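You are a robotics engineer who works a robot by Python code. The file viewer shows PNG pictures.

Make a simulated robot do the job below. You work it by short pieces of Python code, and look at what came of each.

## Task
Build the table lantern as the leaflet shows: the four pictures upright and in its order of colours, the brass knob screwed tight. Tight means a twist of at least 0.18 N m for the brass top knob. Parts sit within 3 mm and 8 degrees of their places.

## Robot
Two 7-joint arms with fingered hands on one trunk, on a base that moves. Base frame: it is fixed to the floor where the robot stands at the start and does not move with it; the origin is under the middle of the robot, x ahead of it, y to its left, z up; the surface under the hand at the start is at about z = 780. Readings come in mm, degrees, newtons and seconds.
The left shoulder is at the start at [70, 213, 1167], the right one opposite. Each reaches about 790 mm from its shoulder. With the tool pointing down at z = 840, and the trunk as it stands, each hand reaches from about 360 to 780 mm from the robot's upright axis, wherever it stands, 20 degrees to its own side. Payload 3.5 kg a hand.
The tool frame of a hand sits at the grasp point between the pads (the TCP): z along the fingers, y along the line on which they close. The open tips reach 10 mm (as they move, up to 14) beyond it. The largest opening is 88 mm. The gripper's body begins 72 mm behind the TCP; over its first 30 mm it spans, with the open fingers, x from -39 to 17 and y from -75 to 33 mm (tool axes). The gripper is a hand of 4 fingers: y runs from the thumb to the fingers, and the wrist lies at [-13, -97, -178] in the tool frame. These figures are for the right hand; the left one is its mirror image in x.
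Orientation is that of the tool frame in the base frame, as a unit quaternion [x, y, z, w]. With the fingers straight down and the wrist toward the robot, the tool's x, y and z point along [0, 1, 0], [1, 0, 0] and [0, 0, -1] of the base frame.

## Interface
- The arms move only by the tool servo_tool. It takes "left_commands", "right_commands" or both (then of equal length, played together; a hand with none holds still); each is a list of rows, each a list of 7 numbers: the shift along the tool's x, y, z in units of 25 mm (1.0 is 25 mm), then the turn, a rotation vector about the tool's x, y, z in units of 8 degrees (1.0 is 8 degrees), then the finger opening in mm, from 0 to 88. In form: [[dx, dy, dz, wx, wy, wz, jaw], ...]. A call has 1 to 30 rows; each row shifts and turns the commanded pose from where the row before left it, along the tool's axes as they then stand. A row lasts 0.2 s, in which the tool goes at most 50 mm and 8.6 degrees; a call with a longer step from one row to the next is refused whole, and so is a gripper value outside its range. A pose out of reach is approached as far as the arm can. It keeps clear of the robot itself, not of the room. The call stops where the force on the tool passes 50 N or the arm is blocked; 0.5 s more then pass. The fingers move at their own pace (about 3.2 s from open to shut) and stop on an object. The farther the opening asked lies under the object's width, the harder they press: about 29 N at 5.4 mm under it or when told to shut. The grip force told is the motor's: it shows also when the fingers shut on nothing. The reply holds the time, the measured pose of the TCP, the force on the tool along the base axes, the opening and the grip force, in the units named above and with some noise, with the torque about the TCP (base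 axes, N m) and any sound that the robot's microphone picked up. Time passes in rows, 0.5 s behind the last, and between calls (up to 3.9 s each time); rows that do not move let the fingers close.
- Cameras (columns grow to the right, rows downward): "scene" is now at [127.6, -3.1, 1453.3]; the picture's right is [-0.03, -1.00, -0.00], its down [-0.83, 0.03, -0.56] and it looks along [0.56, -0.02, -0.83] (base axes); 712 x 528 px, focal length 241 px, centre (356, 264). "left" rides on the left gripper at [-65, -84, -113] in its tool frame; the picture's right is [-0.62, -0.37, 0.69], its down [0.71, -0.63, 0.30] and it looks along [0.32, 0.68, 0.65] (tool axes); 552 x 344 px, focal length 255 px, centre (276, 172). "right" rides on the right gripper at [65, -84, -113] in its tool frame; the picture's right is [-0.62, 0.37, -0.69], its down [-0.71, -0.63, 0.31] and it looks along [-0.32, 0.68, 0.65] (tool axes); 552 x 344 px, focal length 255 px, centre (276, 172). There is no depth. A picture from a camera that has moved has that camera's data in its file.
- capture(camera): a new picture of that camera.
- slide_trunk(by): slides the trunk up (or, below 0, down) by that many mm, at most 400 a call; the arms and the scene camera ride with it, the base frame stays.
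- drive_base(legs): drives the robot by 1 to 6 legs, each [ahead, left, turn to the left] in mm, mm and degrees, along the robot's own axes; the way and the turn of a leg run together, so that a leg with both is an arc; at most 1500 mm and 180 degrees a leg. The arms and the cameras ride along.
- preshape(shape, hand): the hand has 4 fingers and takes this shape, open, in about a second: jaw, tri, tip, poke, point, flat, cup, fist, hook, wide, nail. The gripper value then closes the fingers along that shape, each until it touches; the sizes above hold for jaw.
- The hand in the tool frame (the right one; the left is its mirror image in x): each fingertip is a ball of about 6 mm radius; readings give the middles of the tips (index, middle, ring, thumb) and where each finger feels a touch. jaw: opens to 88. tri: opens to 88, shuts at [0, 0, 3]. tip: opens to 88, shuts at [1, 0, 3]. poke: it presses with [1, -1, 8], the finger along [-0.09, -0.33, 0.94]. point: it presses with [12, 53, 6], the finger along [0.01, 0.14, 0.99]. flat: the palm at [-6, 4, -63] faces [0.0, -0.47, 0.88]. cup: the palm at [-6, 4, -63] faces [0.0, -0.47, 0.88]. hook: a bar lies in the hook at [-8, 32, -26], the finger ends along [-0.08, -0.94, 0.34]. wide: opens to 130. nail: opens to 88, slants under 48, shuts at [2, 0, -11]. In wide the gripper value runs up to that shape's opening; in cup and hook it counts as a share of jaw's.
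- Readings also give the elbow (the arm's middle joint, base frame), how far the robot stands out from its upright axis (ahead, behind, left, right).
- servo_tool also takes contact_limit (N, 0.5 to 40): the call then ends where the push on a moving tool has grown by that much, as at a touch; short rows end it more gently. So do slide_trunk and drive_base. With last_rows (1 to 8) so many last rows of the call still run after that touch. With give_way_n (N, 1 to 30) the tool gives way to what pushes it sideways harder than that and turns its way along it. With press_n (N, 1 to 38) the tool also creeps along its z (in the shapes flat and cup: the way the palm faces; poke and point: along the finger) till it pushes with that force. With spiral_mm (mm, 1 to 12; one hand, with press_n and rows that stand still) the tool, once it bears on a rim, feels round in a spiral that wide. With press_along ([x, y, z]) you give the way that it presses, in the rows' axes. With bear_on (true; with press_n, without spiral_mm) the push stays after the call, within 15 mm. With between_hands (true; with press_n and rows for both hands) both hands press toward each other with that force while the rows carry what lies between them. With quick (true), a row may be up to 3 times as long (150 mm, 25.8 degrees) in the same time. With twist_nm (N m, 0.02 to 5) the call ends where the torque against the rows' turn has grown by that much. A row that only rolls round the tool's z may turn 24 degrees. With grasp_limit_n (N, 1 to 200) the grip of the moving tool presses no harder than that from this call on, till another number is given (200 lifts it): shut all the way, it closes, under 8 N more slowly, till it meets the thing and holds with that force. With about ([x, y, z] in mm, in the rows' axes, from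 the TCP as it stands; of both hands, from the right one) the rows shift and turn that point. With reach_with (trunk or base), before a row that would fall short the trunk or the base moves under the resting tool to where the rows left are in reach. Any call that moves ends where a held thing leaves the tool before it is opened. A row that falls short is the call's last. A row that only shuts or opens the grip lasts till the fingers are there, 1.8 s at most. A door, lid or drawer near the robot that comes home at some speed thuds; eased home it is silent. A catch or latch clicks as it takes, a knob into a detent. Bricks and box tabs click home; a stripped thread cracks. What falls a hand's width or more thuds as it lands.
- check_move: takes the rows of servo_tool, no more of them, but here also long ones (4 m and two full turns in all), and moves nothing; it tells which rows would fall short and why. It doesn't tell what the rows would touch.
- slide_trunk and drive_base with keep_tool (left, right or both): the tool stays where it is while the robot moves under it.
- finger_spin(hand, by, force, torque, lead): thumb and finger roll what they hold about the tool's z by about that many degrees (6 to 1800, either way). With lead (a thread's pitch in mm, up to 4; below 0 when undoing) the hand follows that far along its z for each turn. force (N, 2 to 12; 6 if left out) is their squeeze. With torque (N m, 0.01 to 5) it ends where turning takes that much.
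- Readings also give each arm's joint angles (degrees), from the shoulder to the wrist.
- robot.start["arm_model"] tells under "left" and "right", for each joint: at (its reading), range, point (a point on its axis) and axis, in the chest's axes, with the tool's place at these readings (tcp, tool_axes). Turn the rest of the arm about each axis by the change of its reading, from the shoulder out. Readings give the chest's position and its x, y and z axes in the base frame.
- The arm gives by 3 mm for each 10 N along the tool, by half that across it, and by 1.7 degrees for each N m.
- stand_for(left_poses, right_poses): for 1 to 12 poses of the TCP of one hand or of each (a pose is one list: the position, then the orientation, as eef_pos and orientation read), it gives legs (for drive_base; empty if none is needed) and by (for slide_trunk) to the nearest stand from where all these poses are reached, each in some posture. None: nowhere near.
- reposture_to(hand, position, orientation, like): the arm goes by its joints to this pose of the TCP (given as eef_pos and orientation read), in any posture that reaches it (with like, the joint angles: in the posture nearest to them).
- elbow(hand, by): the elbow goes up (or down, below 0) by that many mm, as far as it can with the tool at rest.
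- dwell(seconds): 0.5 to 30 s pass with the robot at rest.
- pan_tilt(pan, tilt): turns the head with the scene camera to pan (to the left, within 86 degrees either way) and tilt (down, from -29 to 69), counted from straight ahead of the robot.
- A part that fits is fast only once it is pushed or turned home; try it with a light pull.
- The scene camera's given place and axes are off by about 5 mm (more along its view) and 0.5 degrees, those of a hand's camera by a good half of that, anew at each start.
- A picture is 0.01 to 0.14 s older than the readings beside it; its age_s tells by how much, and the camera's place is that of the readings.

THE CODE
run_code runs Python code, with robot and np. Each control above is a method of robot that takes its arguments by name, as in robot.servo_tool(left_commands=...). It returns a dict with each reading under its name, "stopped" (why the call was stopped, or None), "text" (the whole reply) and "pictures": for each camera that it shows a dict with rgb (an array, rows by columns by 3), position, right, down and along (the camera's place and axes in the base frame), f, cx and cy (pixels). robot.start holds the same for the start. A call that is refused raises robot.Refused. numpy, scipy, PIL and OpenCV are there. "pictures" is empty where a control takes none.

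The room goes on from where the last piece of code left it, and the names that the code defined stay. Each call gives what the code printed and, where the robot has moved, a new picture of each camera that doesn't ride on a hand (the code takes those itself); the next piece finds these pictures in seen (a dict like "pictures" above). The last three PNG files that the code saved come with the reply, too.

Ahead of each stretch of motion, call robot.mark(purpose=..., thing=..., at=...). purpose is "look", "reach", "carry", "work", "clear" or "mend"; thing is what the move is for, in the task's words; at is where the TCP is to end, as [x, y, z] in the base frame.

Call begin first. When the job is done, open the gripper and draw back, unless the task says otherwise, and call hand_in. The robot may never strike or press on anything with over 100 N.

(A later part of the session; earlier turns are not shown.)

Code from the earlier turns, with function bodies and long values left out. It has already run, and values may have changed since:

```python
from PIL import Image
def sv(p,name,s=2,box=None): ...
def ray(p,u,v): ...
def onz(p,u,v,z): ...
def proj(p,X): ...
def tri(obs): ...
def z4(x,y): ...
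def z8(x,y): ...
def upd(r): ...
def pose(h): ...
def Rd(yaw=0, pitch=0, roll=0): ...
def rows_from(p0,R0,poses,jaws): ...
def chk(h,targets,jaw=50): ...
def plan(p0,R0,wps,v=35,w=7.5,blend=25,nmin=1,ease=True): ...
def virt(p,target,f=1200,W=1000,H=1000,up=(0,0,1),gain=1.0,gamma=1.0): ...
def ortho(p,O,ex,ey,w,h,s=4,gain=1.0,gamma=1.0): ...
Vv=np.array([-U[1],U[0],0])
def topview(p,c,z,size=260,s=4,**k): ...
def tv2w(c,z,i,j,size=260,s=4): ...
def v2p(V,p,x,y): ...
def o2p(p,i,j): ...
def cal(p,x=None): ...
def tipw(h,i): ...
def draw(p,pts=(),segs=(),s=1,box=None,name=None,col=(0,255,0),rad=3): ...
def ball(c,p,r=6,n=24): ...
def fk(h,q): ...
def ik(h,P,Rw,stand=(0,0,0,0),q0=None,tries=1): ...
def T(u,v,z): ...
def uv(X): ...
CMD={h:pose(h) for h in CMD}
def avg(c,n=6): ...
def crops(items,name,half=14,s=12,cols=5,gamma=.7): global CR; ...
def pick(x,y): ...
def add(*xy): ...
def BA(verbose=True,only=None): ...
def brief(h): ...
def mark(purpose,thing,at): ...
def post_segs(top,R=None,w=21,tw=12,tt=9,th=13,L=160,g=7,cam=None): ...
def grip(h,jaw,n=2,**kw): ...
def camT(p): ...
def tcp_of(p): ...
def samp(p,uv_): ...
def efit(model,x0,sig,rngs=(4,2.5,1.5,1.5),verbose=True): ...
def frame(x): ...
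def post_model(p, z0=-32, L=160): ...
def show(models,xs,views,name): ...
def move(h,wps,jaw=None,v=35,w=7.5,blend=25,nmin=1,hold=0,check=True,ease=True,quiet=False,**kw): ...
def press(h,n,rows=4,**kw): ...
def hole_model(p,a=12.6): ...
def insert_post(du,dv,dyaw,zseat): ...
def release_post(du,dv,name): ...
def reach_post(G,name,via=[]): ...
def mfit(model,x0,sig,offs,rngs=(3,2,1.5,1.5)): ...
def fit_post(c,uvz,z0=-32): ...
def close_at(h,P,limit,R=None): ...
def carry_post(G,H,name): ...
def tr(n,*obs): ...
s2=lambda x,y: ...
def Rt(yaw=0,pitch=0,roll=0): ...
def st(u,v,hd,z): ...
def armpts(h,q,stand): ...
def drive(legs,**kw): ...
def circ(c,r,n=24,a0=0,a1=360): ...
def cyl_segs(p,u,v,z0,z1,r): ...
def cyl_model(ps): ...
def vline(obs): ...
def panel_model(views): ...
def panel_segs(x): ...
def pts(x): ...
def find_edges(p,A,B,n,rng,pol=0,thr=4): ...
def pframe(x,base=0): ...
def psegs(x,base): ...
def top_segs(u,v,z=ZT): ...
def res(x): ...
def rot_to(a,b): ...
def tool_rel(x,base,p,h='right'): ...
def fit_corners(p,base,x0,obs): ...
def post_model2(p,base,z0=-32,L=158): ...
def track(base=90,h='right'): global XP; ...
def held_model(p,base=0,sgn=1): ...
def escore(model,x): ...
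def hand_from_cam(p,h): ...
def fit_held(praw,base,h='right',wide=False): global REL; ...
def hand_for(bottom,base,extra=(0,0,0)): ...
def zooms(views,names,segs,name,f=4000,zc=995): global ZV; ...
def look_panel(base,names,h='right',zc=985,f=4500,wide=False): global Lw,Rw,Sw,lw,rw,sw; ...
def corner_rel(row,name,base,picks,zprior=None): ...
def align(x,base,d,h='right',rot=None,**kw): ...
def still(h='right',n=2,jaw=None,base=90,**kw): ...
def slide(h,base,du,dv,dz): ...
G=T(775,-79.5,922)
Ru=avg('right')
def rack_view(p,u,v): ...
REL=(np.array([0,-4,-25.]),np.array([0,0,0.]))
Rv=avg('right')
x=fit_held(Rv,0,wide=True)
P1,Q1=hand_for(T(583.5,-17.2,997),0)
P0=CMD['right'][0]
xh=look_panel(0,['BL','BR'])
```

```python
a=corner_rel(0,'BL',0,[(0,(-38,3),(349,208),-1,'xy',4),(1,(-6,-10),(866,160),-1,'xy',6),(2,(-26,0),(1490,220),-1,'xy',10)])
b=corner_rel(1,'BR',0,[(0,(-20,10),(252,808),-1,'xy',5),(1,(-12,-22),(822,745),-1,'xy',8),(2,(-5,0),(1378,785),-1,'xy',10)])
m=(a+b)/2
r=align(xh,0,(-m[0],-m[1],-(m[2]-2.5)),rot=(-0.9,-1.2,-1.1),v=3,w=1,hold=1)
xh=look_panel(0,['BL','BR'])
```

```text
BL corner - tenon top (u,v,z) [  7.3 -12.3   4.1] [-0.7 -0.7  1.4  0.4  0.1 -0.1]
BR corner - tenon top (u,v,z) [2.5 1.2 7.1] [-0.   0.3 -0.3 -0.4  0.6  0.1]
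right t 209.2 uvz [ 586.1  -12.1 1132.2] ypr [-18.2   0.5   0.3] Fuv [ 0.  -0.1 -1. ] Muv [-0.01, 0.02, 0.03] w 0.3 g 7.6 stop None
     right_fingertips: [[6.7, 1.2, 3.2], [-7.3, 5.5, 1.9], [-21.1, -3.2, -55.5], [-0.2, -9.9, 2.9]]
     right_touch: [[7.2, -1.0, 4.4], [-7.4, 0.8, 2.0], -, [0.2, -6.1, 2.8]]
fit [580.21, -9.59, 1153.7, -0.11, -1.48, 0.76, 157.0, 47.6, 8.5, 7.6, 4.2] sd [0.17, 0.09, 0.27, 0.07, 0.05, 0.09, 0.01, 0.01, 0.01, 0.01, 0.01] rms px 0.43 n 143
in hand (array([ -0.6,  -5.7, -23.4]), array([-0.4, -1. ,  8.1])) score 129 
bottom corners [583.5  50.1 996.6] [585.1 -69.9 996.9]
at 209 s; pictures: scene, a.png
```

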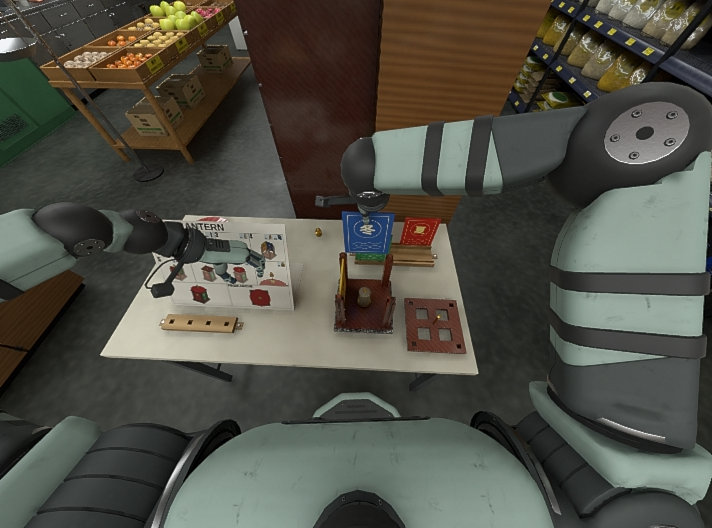

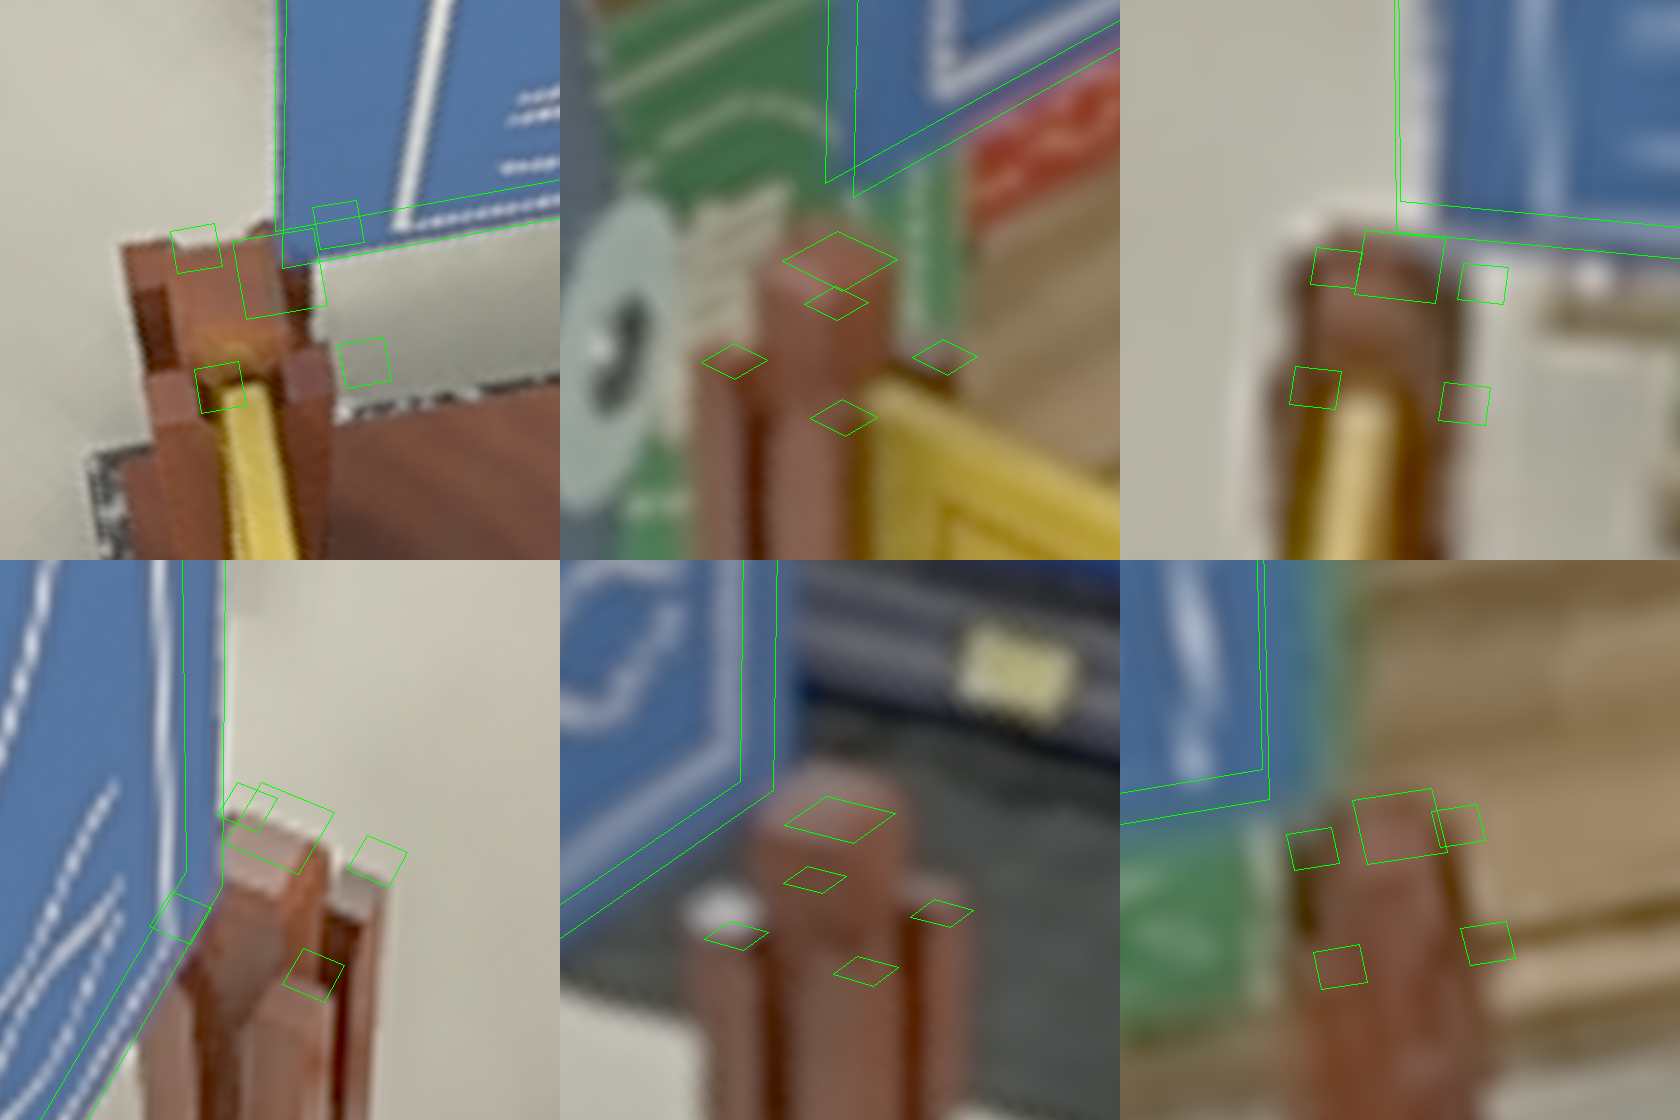

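```python
a=corner_rel(0,'BL',0,[(0,(-52,14),(283,267),-1,'xy',4),(1,(-6,-10),(855,203),-1,'xy',6),(2,(-26,0),(1432,255),-1,'xy',10)])
b=corner_rel(1,'BR',0,[(0,(-24,34),(222,886),-1,'xy',5),(1,(-12,-22),(790,795),-1,'xy',8),(2,(-5,0),(1318,815),-1,'xy',10)])
m=(a+b)/2
r=align(xh,0,(-m[0],-m[1],-1),rot=(0,0,.3),v=3,quiet=True)
r=move('right',[(CMD['right'][0]-[0,0,m[2]+4],None)],v=2,contact_limit=1.5)
xh=look_panel(0,['BL','BR'])
```

```text
BL corner - tenon top (u,v,z) [ 3.  -6.   2.8] [-0.6 -0.7  1.7  0.5 -0.3 -0.4]
BR corner - tenon top (u,v,z) [2.8 7.  3.6] [-0.2  0.9 -0.1 -0.7  1.3 -0.3]
right t 211.0 uvz [ 581.5  -11.5 1124.2] ypr [-18.3   0.5   0.3] Fuv [-0.1 -0.8 -1. ] Muv [-0.02, -0.04, -0.03] w 0.3 g 8.2 stop None
     right_fingertips: [[8.5, 1.7, 2.7], [-7.3, 5.5, 1.9], [-21.1, -3.2, -55.5], [-0.2, -9.9, 2.9]]
     right_touch: [[7.3, -1.5, 2.9], [-8.3, 0.9, 1.9], -, [0.2, -5.5, 2.8]]
fit [575.15, -10.83, 1146.39, -0.04, -2.77, 2.47, 157.0, 47.6, 8.5, 7.6, 4.2] sd [0.18, 0.1, 0.31, 0.07, 0.05, 0.09, 0.01, 0.01, 0.01, 0.01, 0.01] rms px 0.35 n 141
in hand (array([ -0.7,  -6.4, -23.4]), array([-0.1, -2.3,  9.8])) score 125 
bottom corners [580.2  49.2 989.5] [585.3 -70.7 989.7]
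at 211 s; pictures: scene, a.png
```

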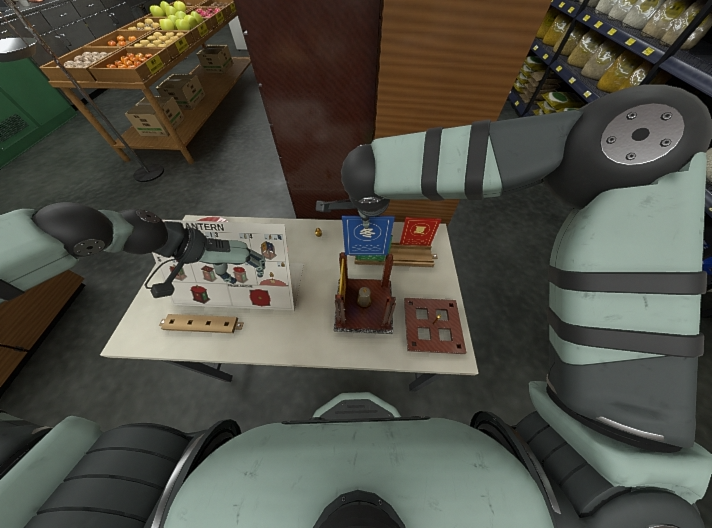

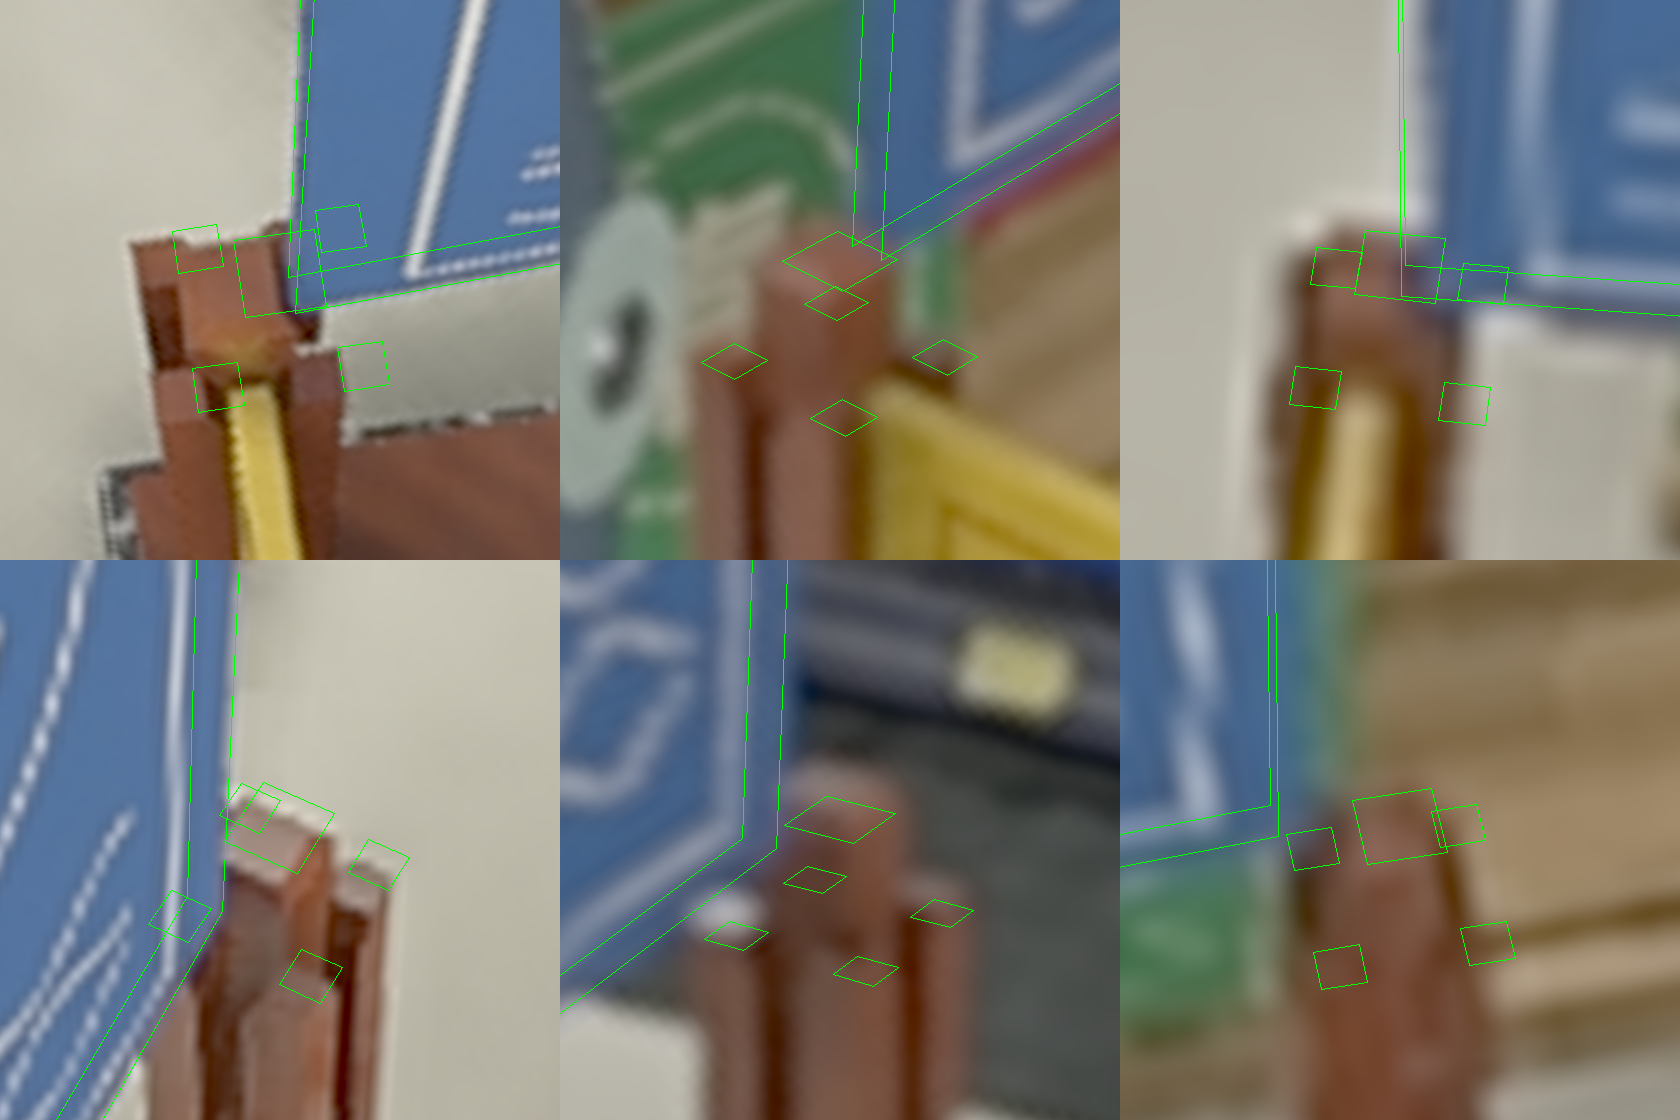

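```python
a=corner_rel(0,'BL',0,[(0,(-44,10),(296,313),-1,'xy',4),(1,(-6,-10),(880,268),-1,'xy',6),(2,(-26,0),(1430,315),-1,'xy',10)])
b=corner_rel(1,'BR',0,[(0,(-20,22),(222,912),-1,'xy',5),(1,(-12,-22),(790,845),-1,'xy',8),(2,(-5,0),(1320,855),-1,'xy',10)])
m=(a+b)/2; yw=np.degrees((b[0]-a[0])/120); print(yw)
r=align(xh,0,(-m[0],-m[1]*.5,-4),rot=(0,-1.5,(yw+2.47)/2),v=3,w=1,hold=1)
xh=look_panel(0,['BL','BR'])
```

```text
BL corner - tenon top (u,v,z) [-0.6 -6.1 -4.2] [-0.5 -0.8  1.5  0.4 -0.4 -0.1]
BR corner - tenon top (u,v,z) [ 2.5  7.9 -2.6] [ 0.2  0.4 -0.3 -0.1  0.5 -0.6]
1.4926525163265014
right t 212.1 uvz [ 584.   -11.6 1120.2] ypr [-20.4  -0.7  -0. ] Fuv [-0.4  0.   0.6] Muv [0.03, 0.01, 0.0] w 0.3 g 8.3 stop None
     right_fingertips: [[8.5, 1.7, 2.7], [-7.3, 5.5, 1.9], [-21.1, -3.2, -55.5], [-0.2, -9.9, 2.9]]
     right_touch: [[6.5, -2.0, 3.0], [-8.5, 1.1, 2.1], -, [-0.2, -5.8, 2.4]]
fit [578.79, -10.93, 1142.47, -0.2, -1.32, 0.23, 157.0, 47.6, 8.5, 7.6, 4.2] sd [0.17, 0.11, 0.3, 0.07, 0.05, 0.08, 0.01, 0.01, 0.01, 0.01, 0.01] rms px 0.37 n 142
in hand (array([ -0.6,  -6.5, -23.7]), array([ 0. , -2.3,  9.7])) score 126 
bottom corners [582.2  48.5 985.3] [582.7 -71.5 985.7]
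at 212 s; pictures: scene, a.png
```

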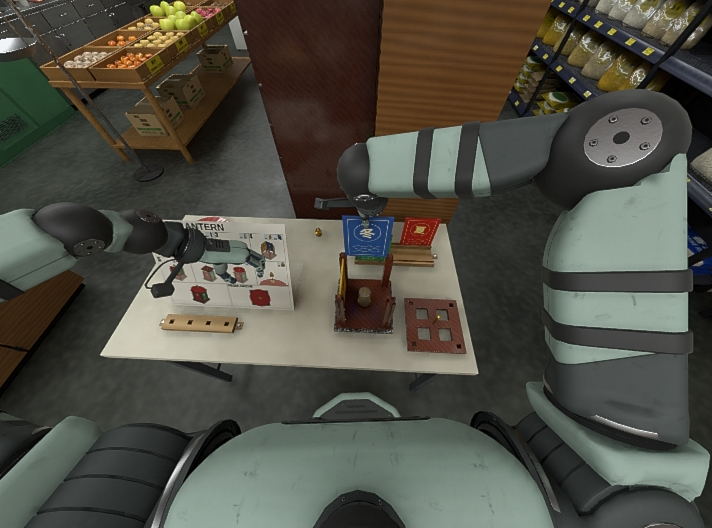

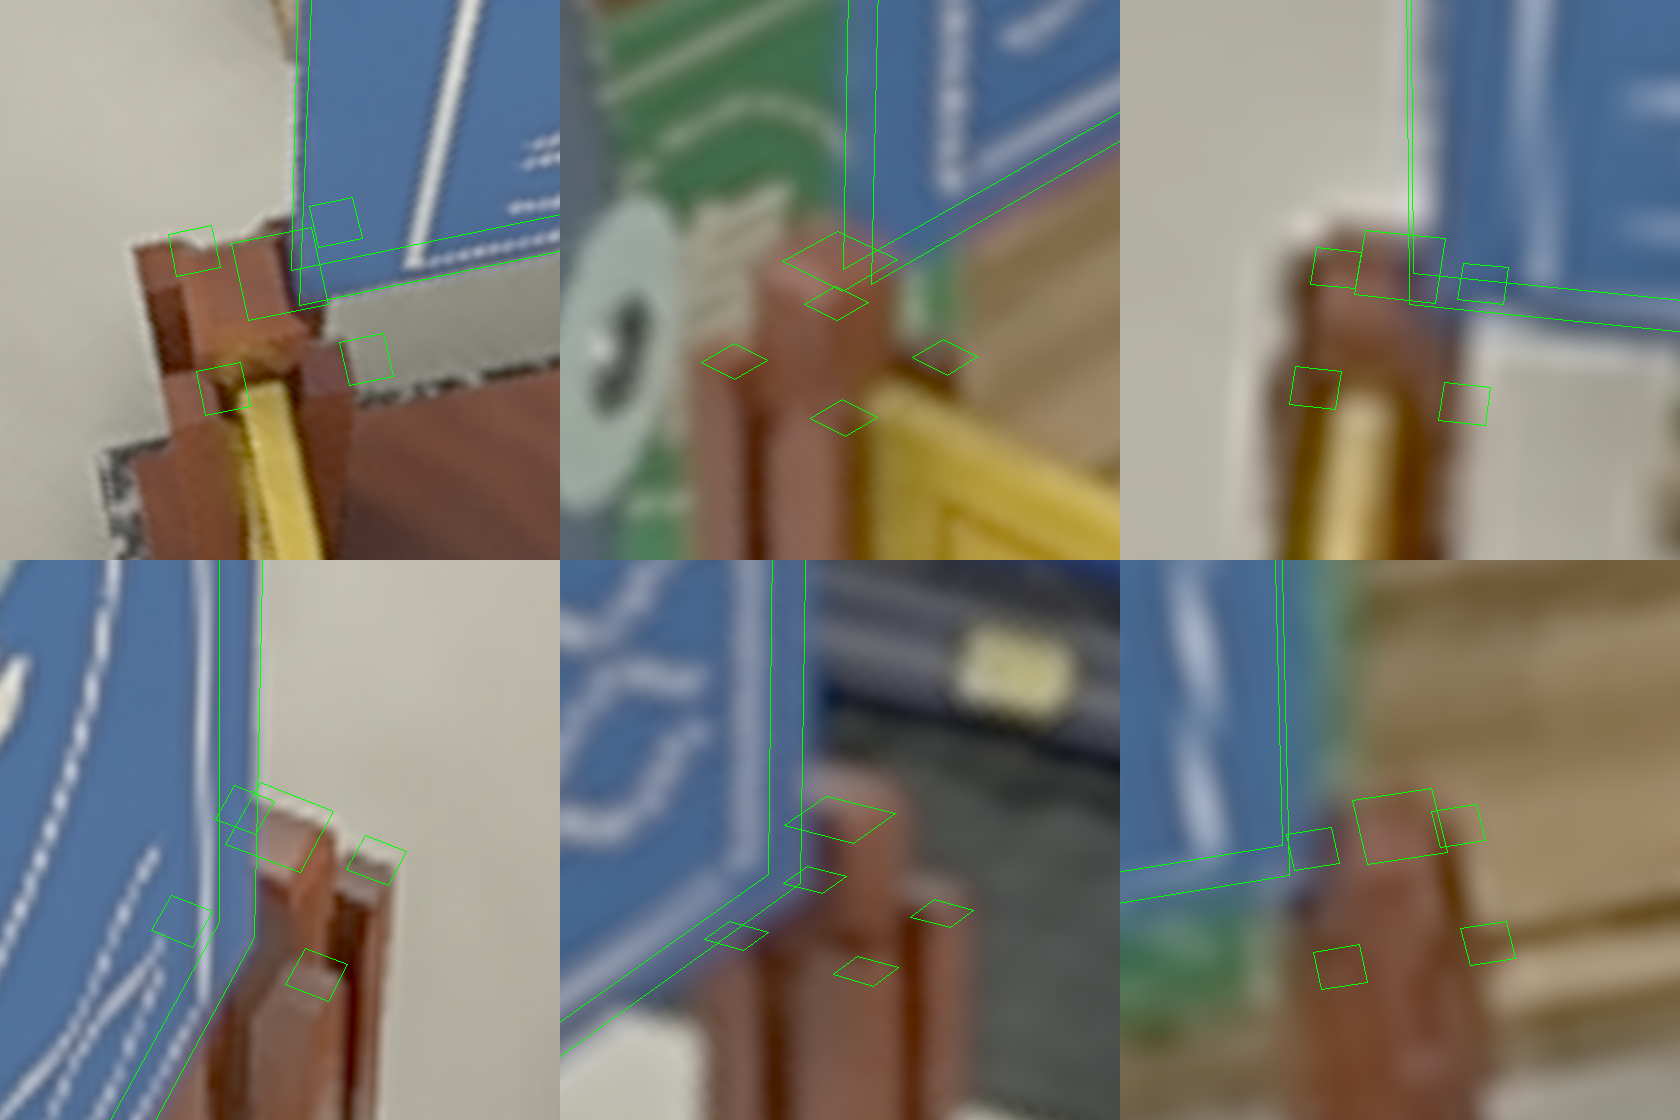

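```python
a=corner_rel(0,'BL',0,[(0,(-38,9),(299,305),-1,'xy',4),(1,(-6,-10),(872,292),-1,'xy',6),(2,(-26,0),(1436,325),-1,'xy',10)])
b=corner_rel(1,'BR',0,[(0,(-14,20),(254,938),-1,'xy',5),(1,(-12,-22),(818,885),-1,'xy',8),(2,(-5,0),(1325,892),-1,'xy',10)])
m=(a+b)/2; rel0=REL[1].copy()
if abs(a[0])<2 and abs(b[0])<2:
    r=move('right',[(CMD['right'][0]+T(-m[0]*.7,0,-10),None)],v=2,contact_limit=1.5)
    xh=look_panel(0,['BL','BR'],zc=980)
    if not r['stopped'] and np.abs(REL[1]-rel0).max()<0.7:
        r=move('right',[(CMD['right'][0]+T(0,0,-11),None)],v=2.5,contact_limit=1.5)
        xh=look_panel(0,['BL','BR'],zc=975)
```

```text
BL corner - tenon top (u,v,z) [ 0.8 -6.2 -8. ] [-0.3 -0.7  1.3  0.4 -0.8 -0.1]
BR corner - tenon top (u,v,z) [-0.2  7.6 -6.8] [ 0.5  0.4 -1.  -0.3  0.7 -0.2]
right t 213.9 uvz [ 583.3  -11.8 1108.6] ypr [-20.4  -0.7  -0. ] Fuv [ 0.1 -0.2 -0.6] Muv [0.0, -0.02, 0.02] w 0.3 g 7.8 stop None
     right_fingertips: [[8.5, 1.7, 2.7], [-7.3, 5.5, 1.9], [-21.1, -3.2, -55.5], [-0.2, -9.9, 2.9]]
     right_touch: [[8.1, -1.9, 4.7], [-8.1, 0.3, 1.5], -, [1.1, -5.9, 2.7]]
fit [578.82, -11.62, 1133.02, -0.27, -1.24, -0.29, 157.0, 47.6, 8.5, 7.6, 4.2] sd [0.17, 0.12, 0.29, 0.07, 0.05, 0.08, 0.01, 0.01, 0.01, 0.01, 0.01] rms px 0.39 n 142
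in hand (array([ -0.4,  -6.5, -23.9]), array([-0. , -2.1,  9.2])) score 125 
bottom corners [582.5  47.6 975.8] [581.9 -72.4 976.3]
right t 215.8 uvz [ 583.7  -11.9 1096.3] ypr [-20.5  -0.7  -0. ] Fuv [-0.  -0.5 -0.6] Muv [-0.01, -0.02, 0.0] w 0.3 g 8.0 stop None
     right_fingertips: [[8.0, 2.2, 2.7], [-7.3, 4.2, 1.9], [-21.1, -3.2, -55.5], [-0.2, -9.9, 2.9]]
     right_touch: [[6.2, -1.1, 4.7], [-7.5, 0.0, 2.0], -, [1.2, -5.9, 3.0]]
fit [578.65, -10.11, 1120.8, -2.35, -1.4, -3.83, 157.0, 47.6, 8.5, 7.6, 4.2] sd [0.15, 0.09, 0.26, 0.07, 0.05, 0.09, 0.01, 0.01, 0.01, 0.01, 0.01] rms px 0.34 n 143
in hand (array([  0.4,  -6.9, -24.2]), array([-2.1, -2.5,  5.6])) score 129 
bottom corners [586.3  43.1 961.6] [578.2 -76.5 966.4]
at 216 s; pictures: scene, a.png
```

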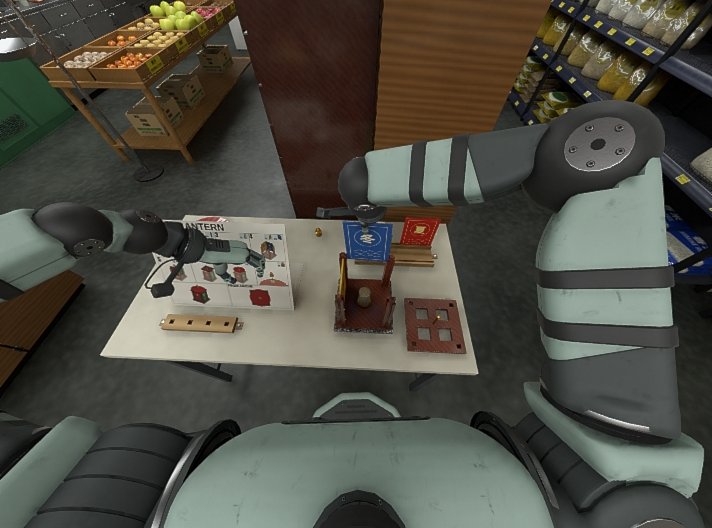

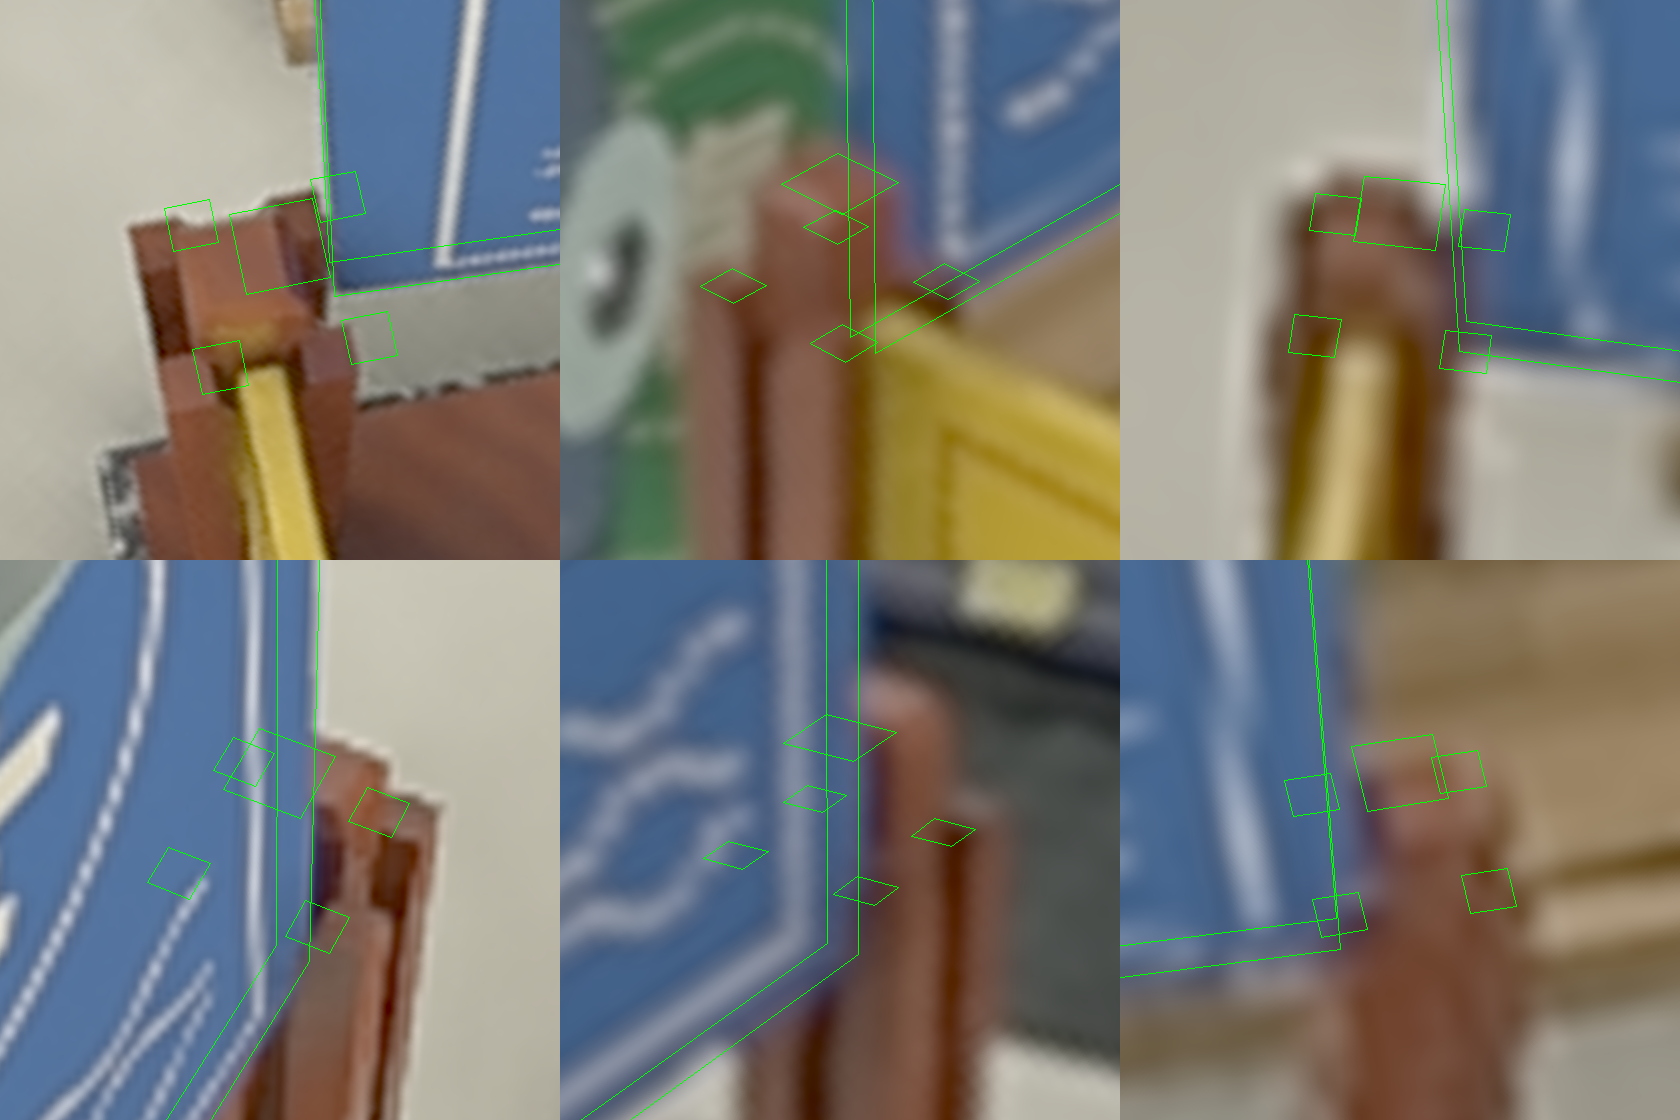

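```python
mark('mend','blue picture',T(584,-12,951))
r=move('right',[(CMD['right'][0]+T(0,0.5,21),None)],v=4,hold=2,grasp_limit_n=5)
xh=look_panel(0,['BL','BR'])
```

```text
right t 218.3 uvz [ 585.6  -11.3 1117.4] ypr [-20.4  -0.7  -0. ] Fuv [ 0.7 -0.1 -0.8] Muv [-0.0, -0.03, 0.0] w 0.3 g 5.3 stop None
     right_mean force: [-0.13, 0.27, -0.5]
     right_fingertips: [[8.4, 3.1, 3.7], [-6.7, 4.5, 3.1], [-21.3, -4.4, -54.1], [-0.6, -9.3, 2.9]]
     right_touch: [[7.2, -0.4, 4.5], [-7.8, 0.8, 1.8], -, [-0.7, -5.4, 3.0]]
fit [581.3, -9.17, 1141.78, -1.14, 0.28, -2.04, 157.0, 47.6, 8.5, 7.6, 4.2] sd [0.16, 0.09, 0.26, 0.07, 0.05, 0.09, 0.01, 0.01, 0.01, 0.01, 0.01] rms px 0.4 n 142
in hand (array([ -0. ,  -5.2, -23.9]), array([-1.1, -0.7,  7.4])) score 130 
bottom corners [582.6  47.7 983.6] [578.3 -72.2 986. ]
at 218 s; pictures: scene, a.png
```

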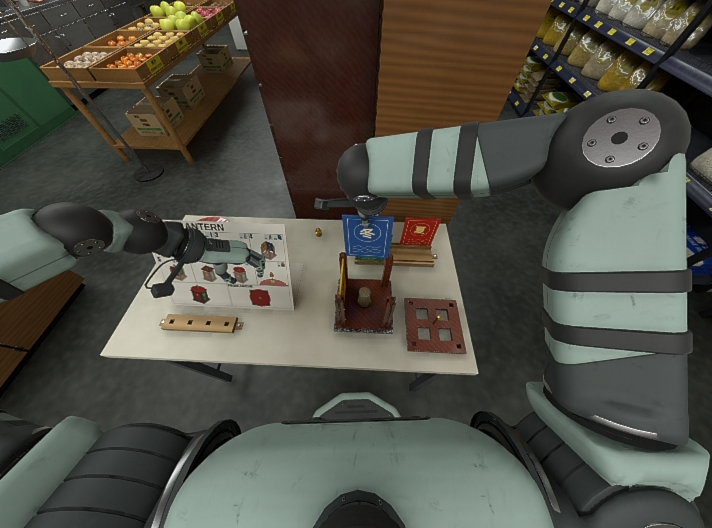

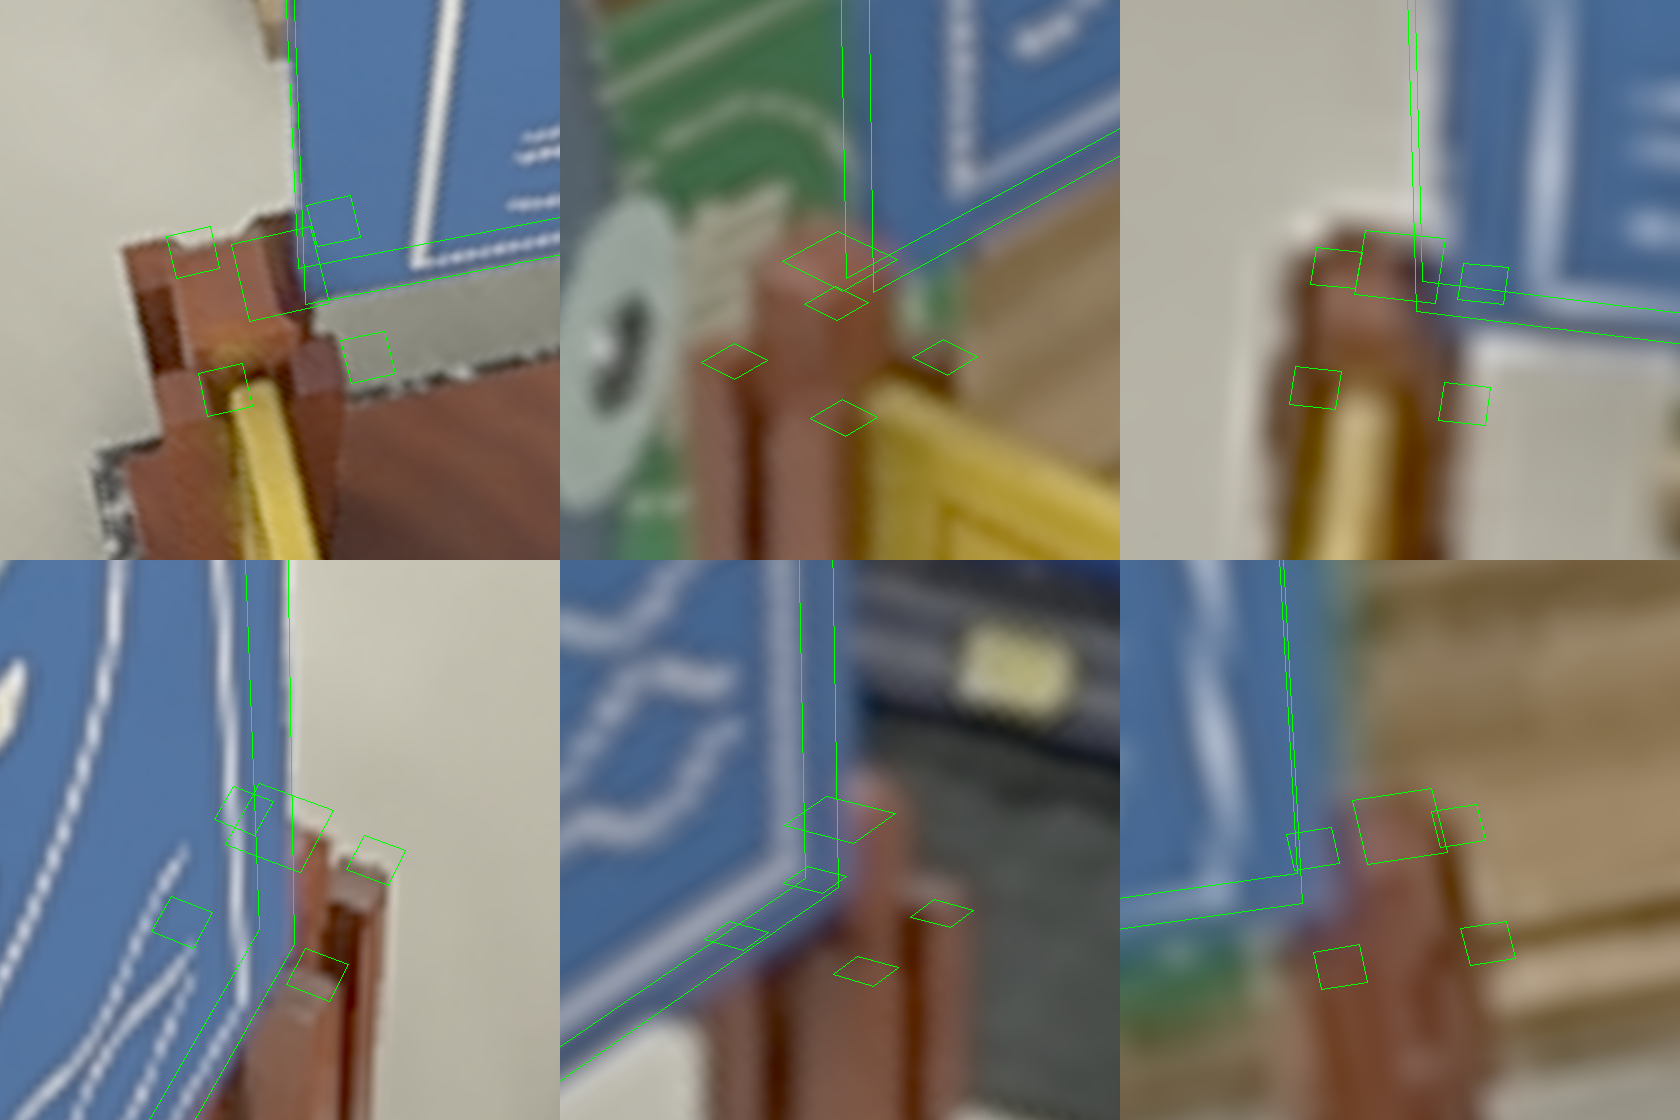

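```python
a=corner_rel(0,'BL',0,[(0,(-46,8),(305,303),-1,'xy',4),(1,(-6,-10),(878,300),-1,'xy',6),(2,(-26,0),(1450,335),-1,'xy',10)])
b=corner_rel(1,'BR',0,[(0,(-18,24),(294,946),-1,'xy',5),(1,(-12,-22),(860,905),-1,'xy',8),(2,(-5,0),(1350,920),-1,'xy',10)])
m=(a+b)/2; yw=np.degrees((b[0]-a[0])/120); print(yw)
r=align(xh,0,(-m[0],-m[1]+0.2,0),rot=(-0.7,0,(yw-2.04)/2),v=3,w=1,hold=2)
xh=look_panel(0,['BL','BR'])
```

```text
BL corner - tenon top (u,v,z) [ 1.  -7.8 -9.9] [-0.5 -0.9  1.7  0.4 -0.8 -0.1]
BR corner - tenon top (u,v,z) [-4.2  5.1 -8.7] [ 0.1  0.6 -0.9 -0.8  1.1  0.5]
-2.4803779951992095
right t 220.0 uvz [ 586.8  -11.3 1119.8] ypr [-18.3  -1.1   0.6] Fuv [ 0.5  0.5 -1.4] Muv [-0.02, -0.0, 0.02] w 0.3 g 4.8 stop None
     right_mean force: [0.08, -0.08, -0.39]
     right_fingertips: [[8.4, 3.1, 3.7], [-6.7, 4.5, 3.1], [-21.3, -4.4, -54.1], [-0.6, -9.3, 2.9]]
     right_touch: [[6.4, -0.9, 4.2], [-8.1, 0.5, 2.5], -, [-0.2, -4.9, 3.7]]
fit [580.84, -9.5, 1143.83, -0.88, 0.47, -0.1, 157.0, 47.6, 8.5, 7.6, 4.2] sd [0.15, 0.09, 0.26, 0.07, 0.05, 0.09, 0.01, 0.01, 0.01, 0.01, 0.01] rms px 0.34 n 142
in hand (array([  0.1,  -5.2, -23.8]), array([-1.4, -0.8,  7.4])) score 130 
bottom corners [579.6  48.1 985.9] [579.4 -71.9 987.8]
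at 220 s; pictures: scene, a.png
```

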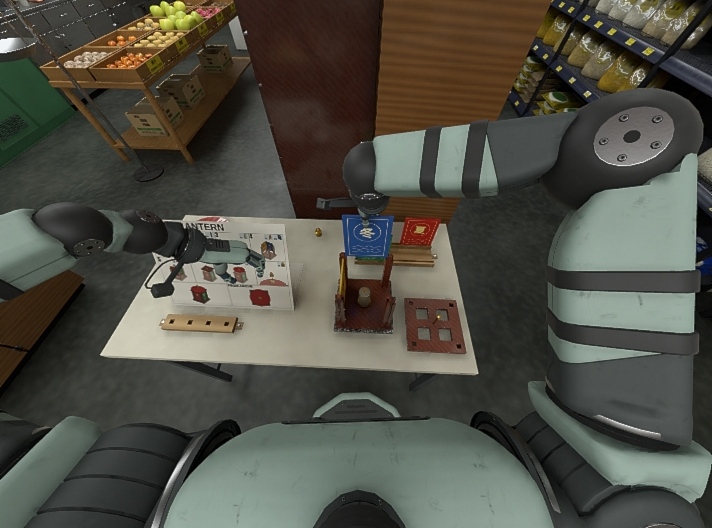

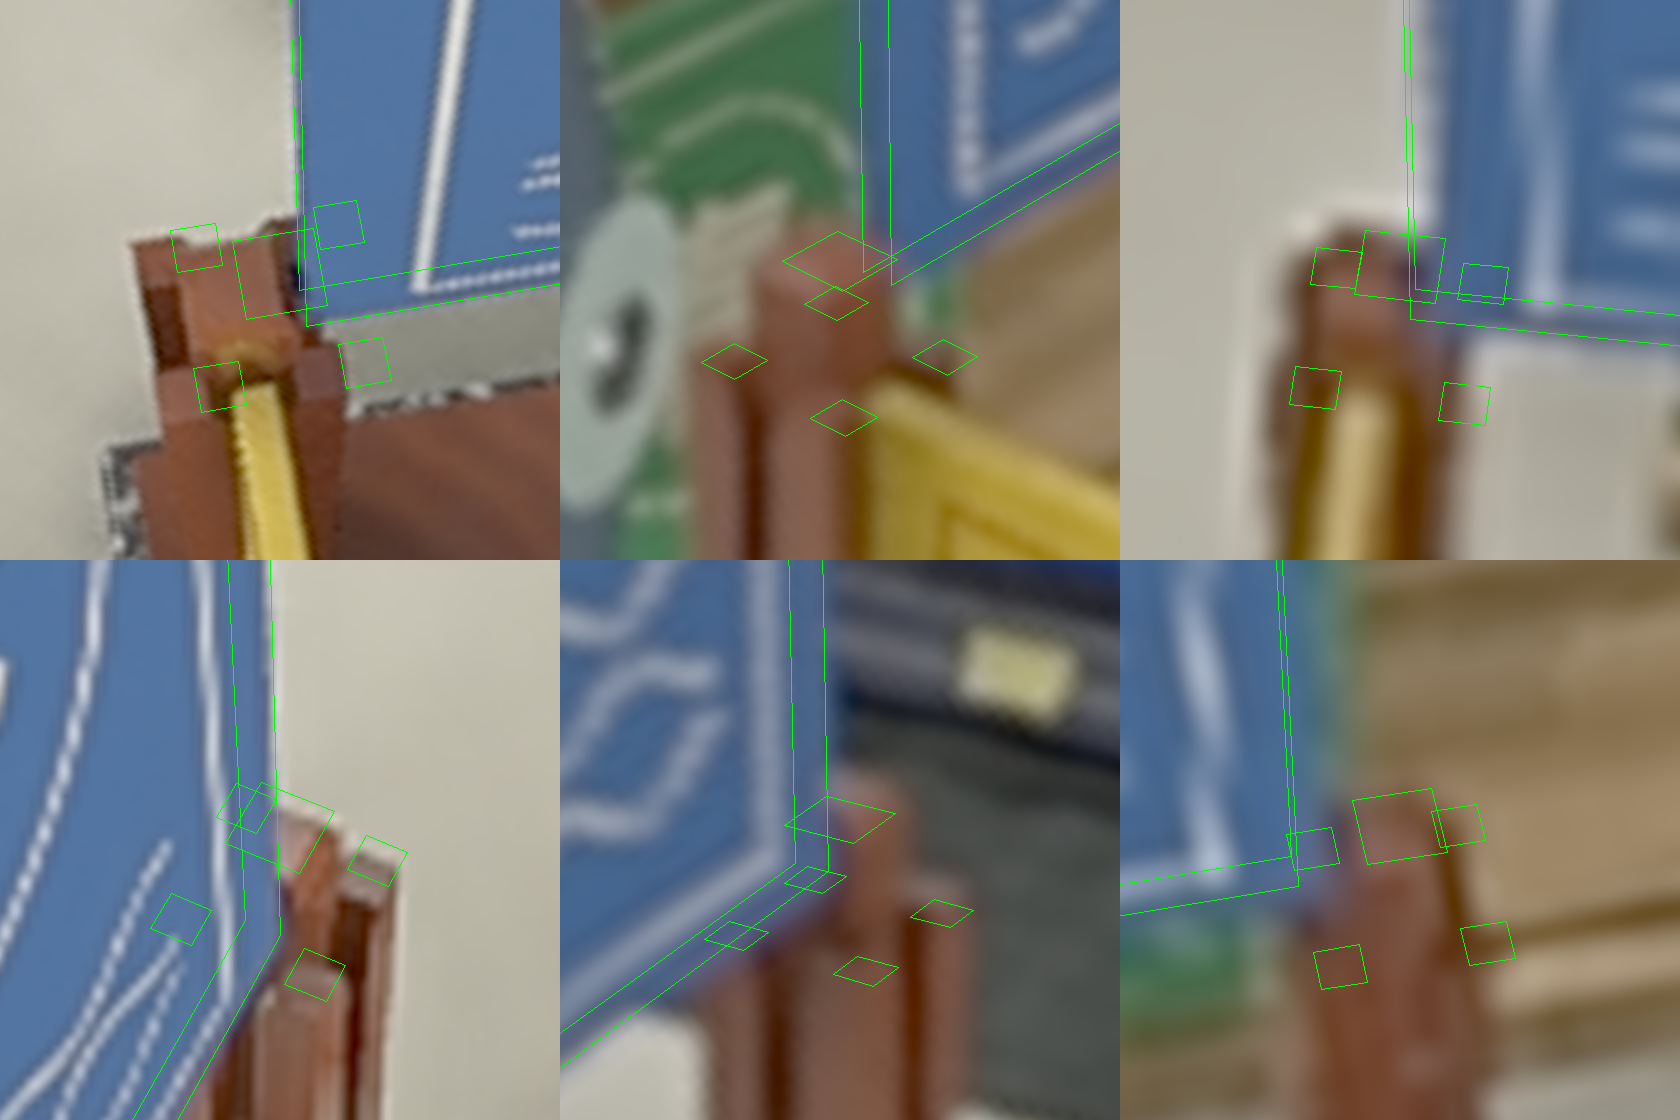

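```python
a=corner_rel(0,'BL',0,[(0,(-40,11),(307,326),-1,'xy',4),(1,(-6,-10),(890,295),-1,'xy',6),(2,(-26,0),(1440,335),-1,'xy',10)])
b=corner_rel(1,'BR',0,[(0,(-10,18),(280,935),-1,'xy',5),(1,(-12,-22),(843,893),-1,'xy',8),(2,(-5,0),(1340,905),-1,'xy',10)])
m=(a+b)/2
def sink(h,base,names,first,steps):
    global xh
    for i,s_ in enumerate(steps):
        rel0=REL[1].copy(); P0=CMD[h][0]
        wp=[(P0+T(first[0],first[1],-2),None),(P0+T(first[0],first[1],-s_),None)] if i==0 else [(P0-[0,0,s_],None)]
        r=move(h,wp,v=3 if s_<15 else 5,blend=1,contact_limit=1.5,quiet=True)
        xh=look_panel(base,names,h,zc=977)
        if r['stopped'] or np.abs(REL[1]-rel0).max()>0.8: brief(h); print('halt after step',i); return False
    brief(h); return True
mark('carry','blue picture',T(586,-12,951))
ok=sink('right',0,['BL','BR'],(-m[0],-m[1]),[10,11,16])
```

```text
BL corner - tenon top (u,v,z) [-1.3 -6.9 -7.7] [-0.4 -0.9  1.4  0.2 -0.8  0.4]
BR corner - tenon top (u,v,z) [-2.2  5.9 -7.6] [ 0.4  0.5 -1.2 -0.6  1.   0.1]
fit [583.55, -10.22, 1132.3, -0.93, 0.65, -0.02, 157.0, 47.6, 8.5, 7.6, 4.2] sd [0.15, 0.09, 0.26, 0.07, 0.05, 0.09, 0.01, 0.01, 0.01, 0.01, 0.01] rms px 0.36 n 142
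in hand (array([  0.1,  -5. , -23.8]), array([-1.5, -0.5,  7.4])) score 131 
bottom corners [581.8  47.2 974.4] [581.8 -72.8 976.3]
fit [583.23, -9.94, 1121.49, -0.9, 0.52, 0.1, 157.0, 47.6, 8.5, 7.6, 4.2] sd [0.16, 0.09, 0.27, 0.07, 0.06, 0.1, 0.01, 0.01, 0.01, 0.01, 0.01] rms px 0.4 n 143
in hand (array([  0.1,  -5.1, -23.7]), array([-1.5, -0.7,  7.4])) score 122 
bottom corners [581.7  47.6 963.6] [581.9 -72.4 965.5]
fit [582.33, -8.8, 1106.38, -1.11, 0.37, -0.04, 157.0, 47.6, 8.5, 7.6, 4.2] sd [0.16, 0.09, 0.27, 0.07, 0.06, 0.09, 0.01, 0.01, 0.01, 0.01, 0.01] rms px 0.43 n 143
in hand (array([  0.2,  -5.2, -23.8]), array([-1.7, -0.8,  7.5])) score 119 
bottom corners [581.3  48.2 948.3] [581.3 -71.8 950.6]
right t 224.0 uvz [ 586.4  -10.8 1083.3] ypr [-18.4  -1.1   0.6] Fuv [-0.   0.2 -0.5] Muv [0.01, 0.0, 0.0] w 0.3 g 5.0 stop None
     right_fingertips: [[8.4, 3.1, 3.7], [-6.7, 4.5, 3.1], [-21.3, -4.4, -54.1], [-0.6, -9.3, 2.9]]
     right_touch: [[7.4, -0.9, 4.4], [-8.6, 1.2, 2.5], -, [-0.1, -5.9, 3.2]]
at 224 s; pictures: scene, a.png
```

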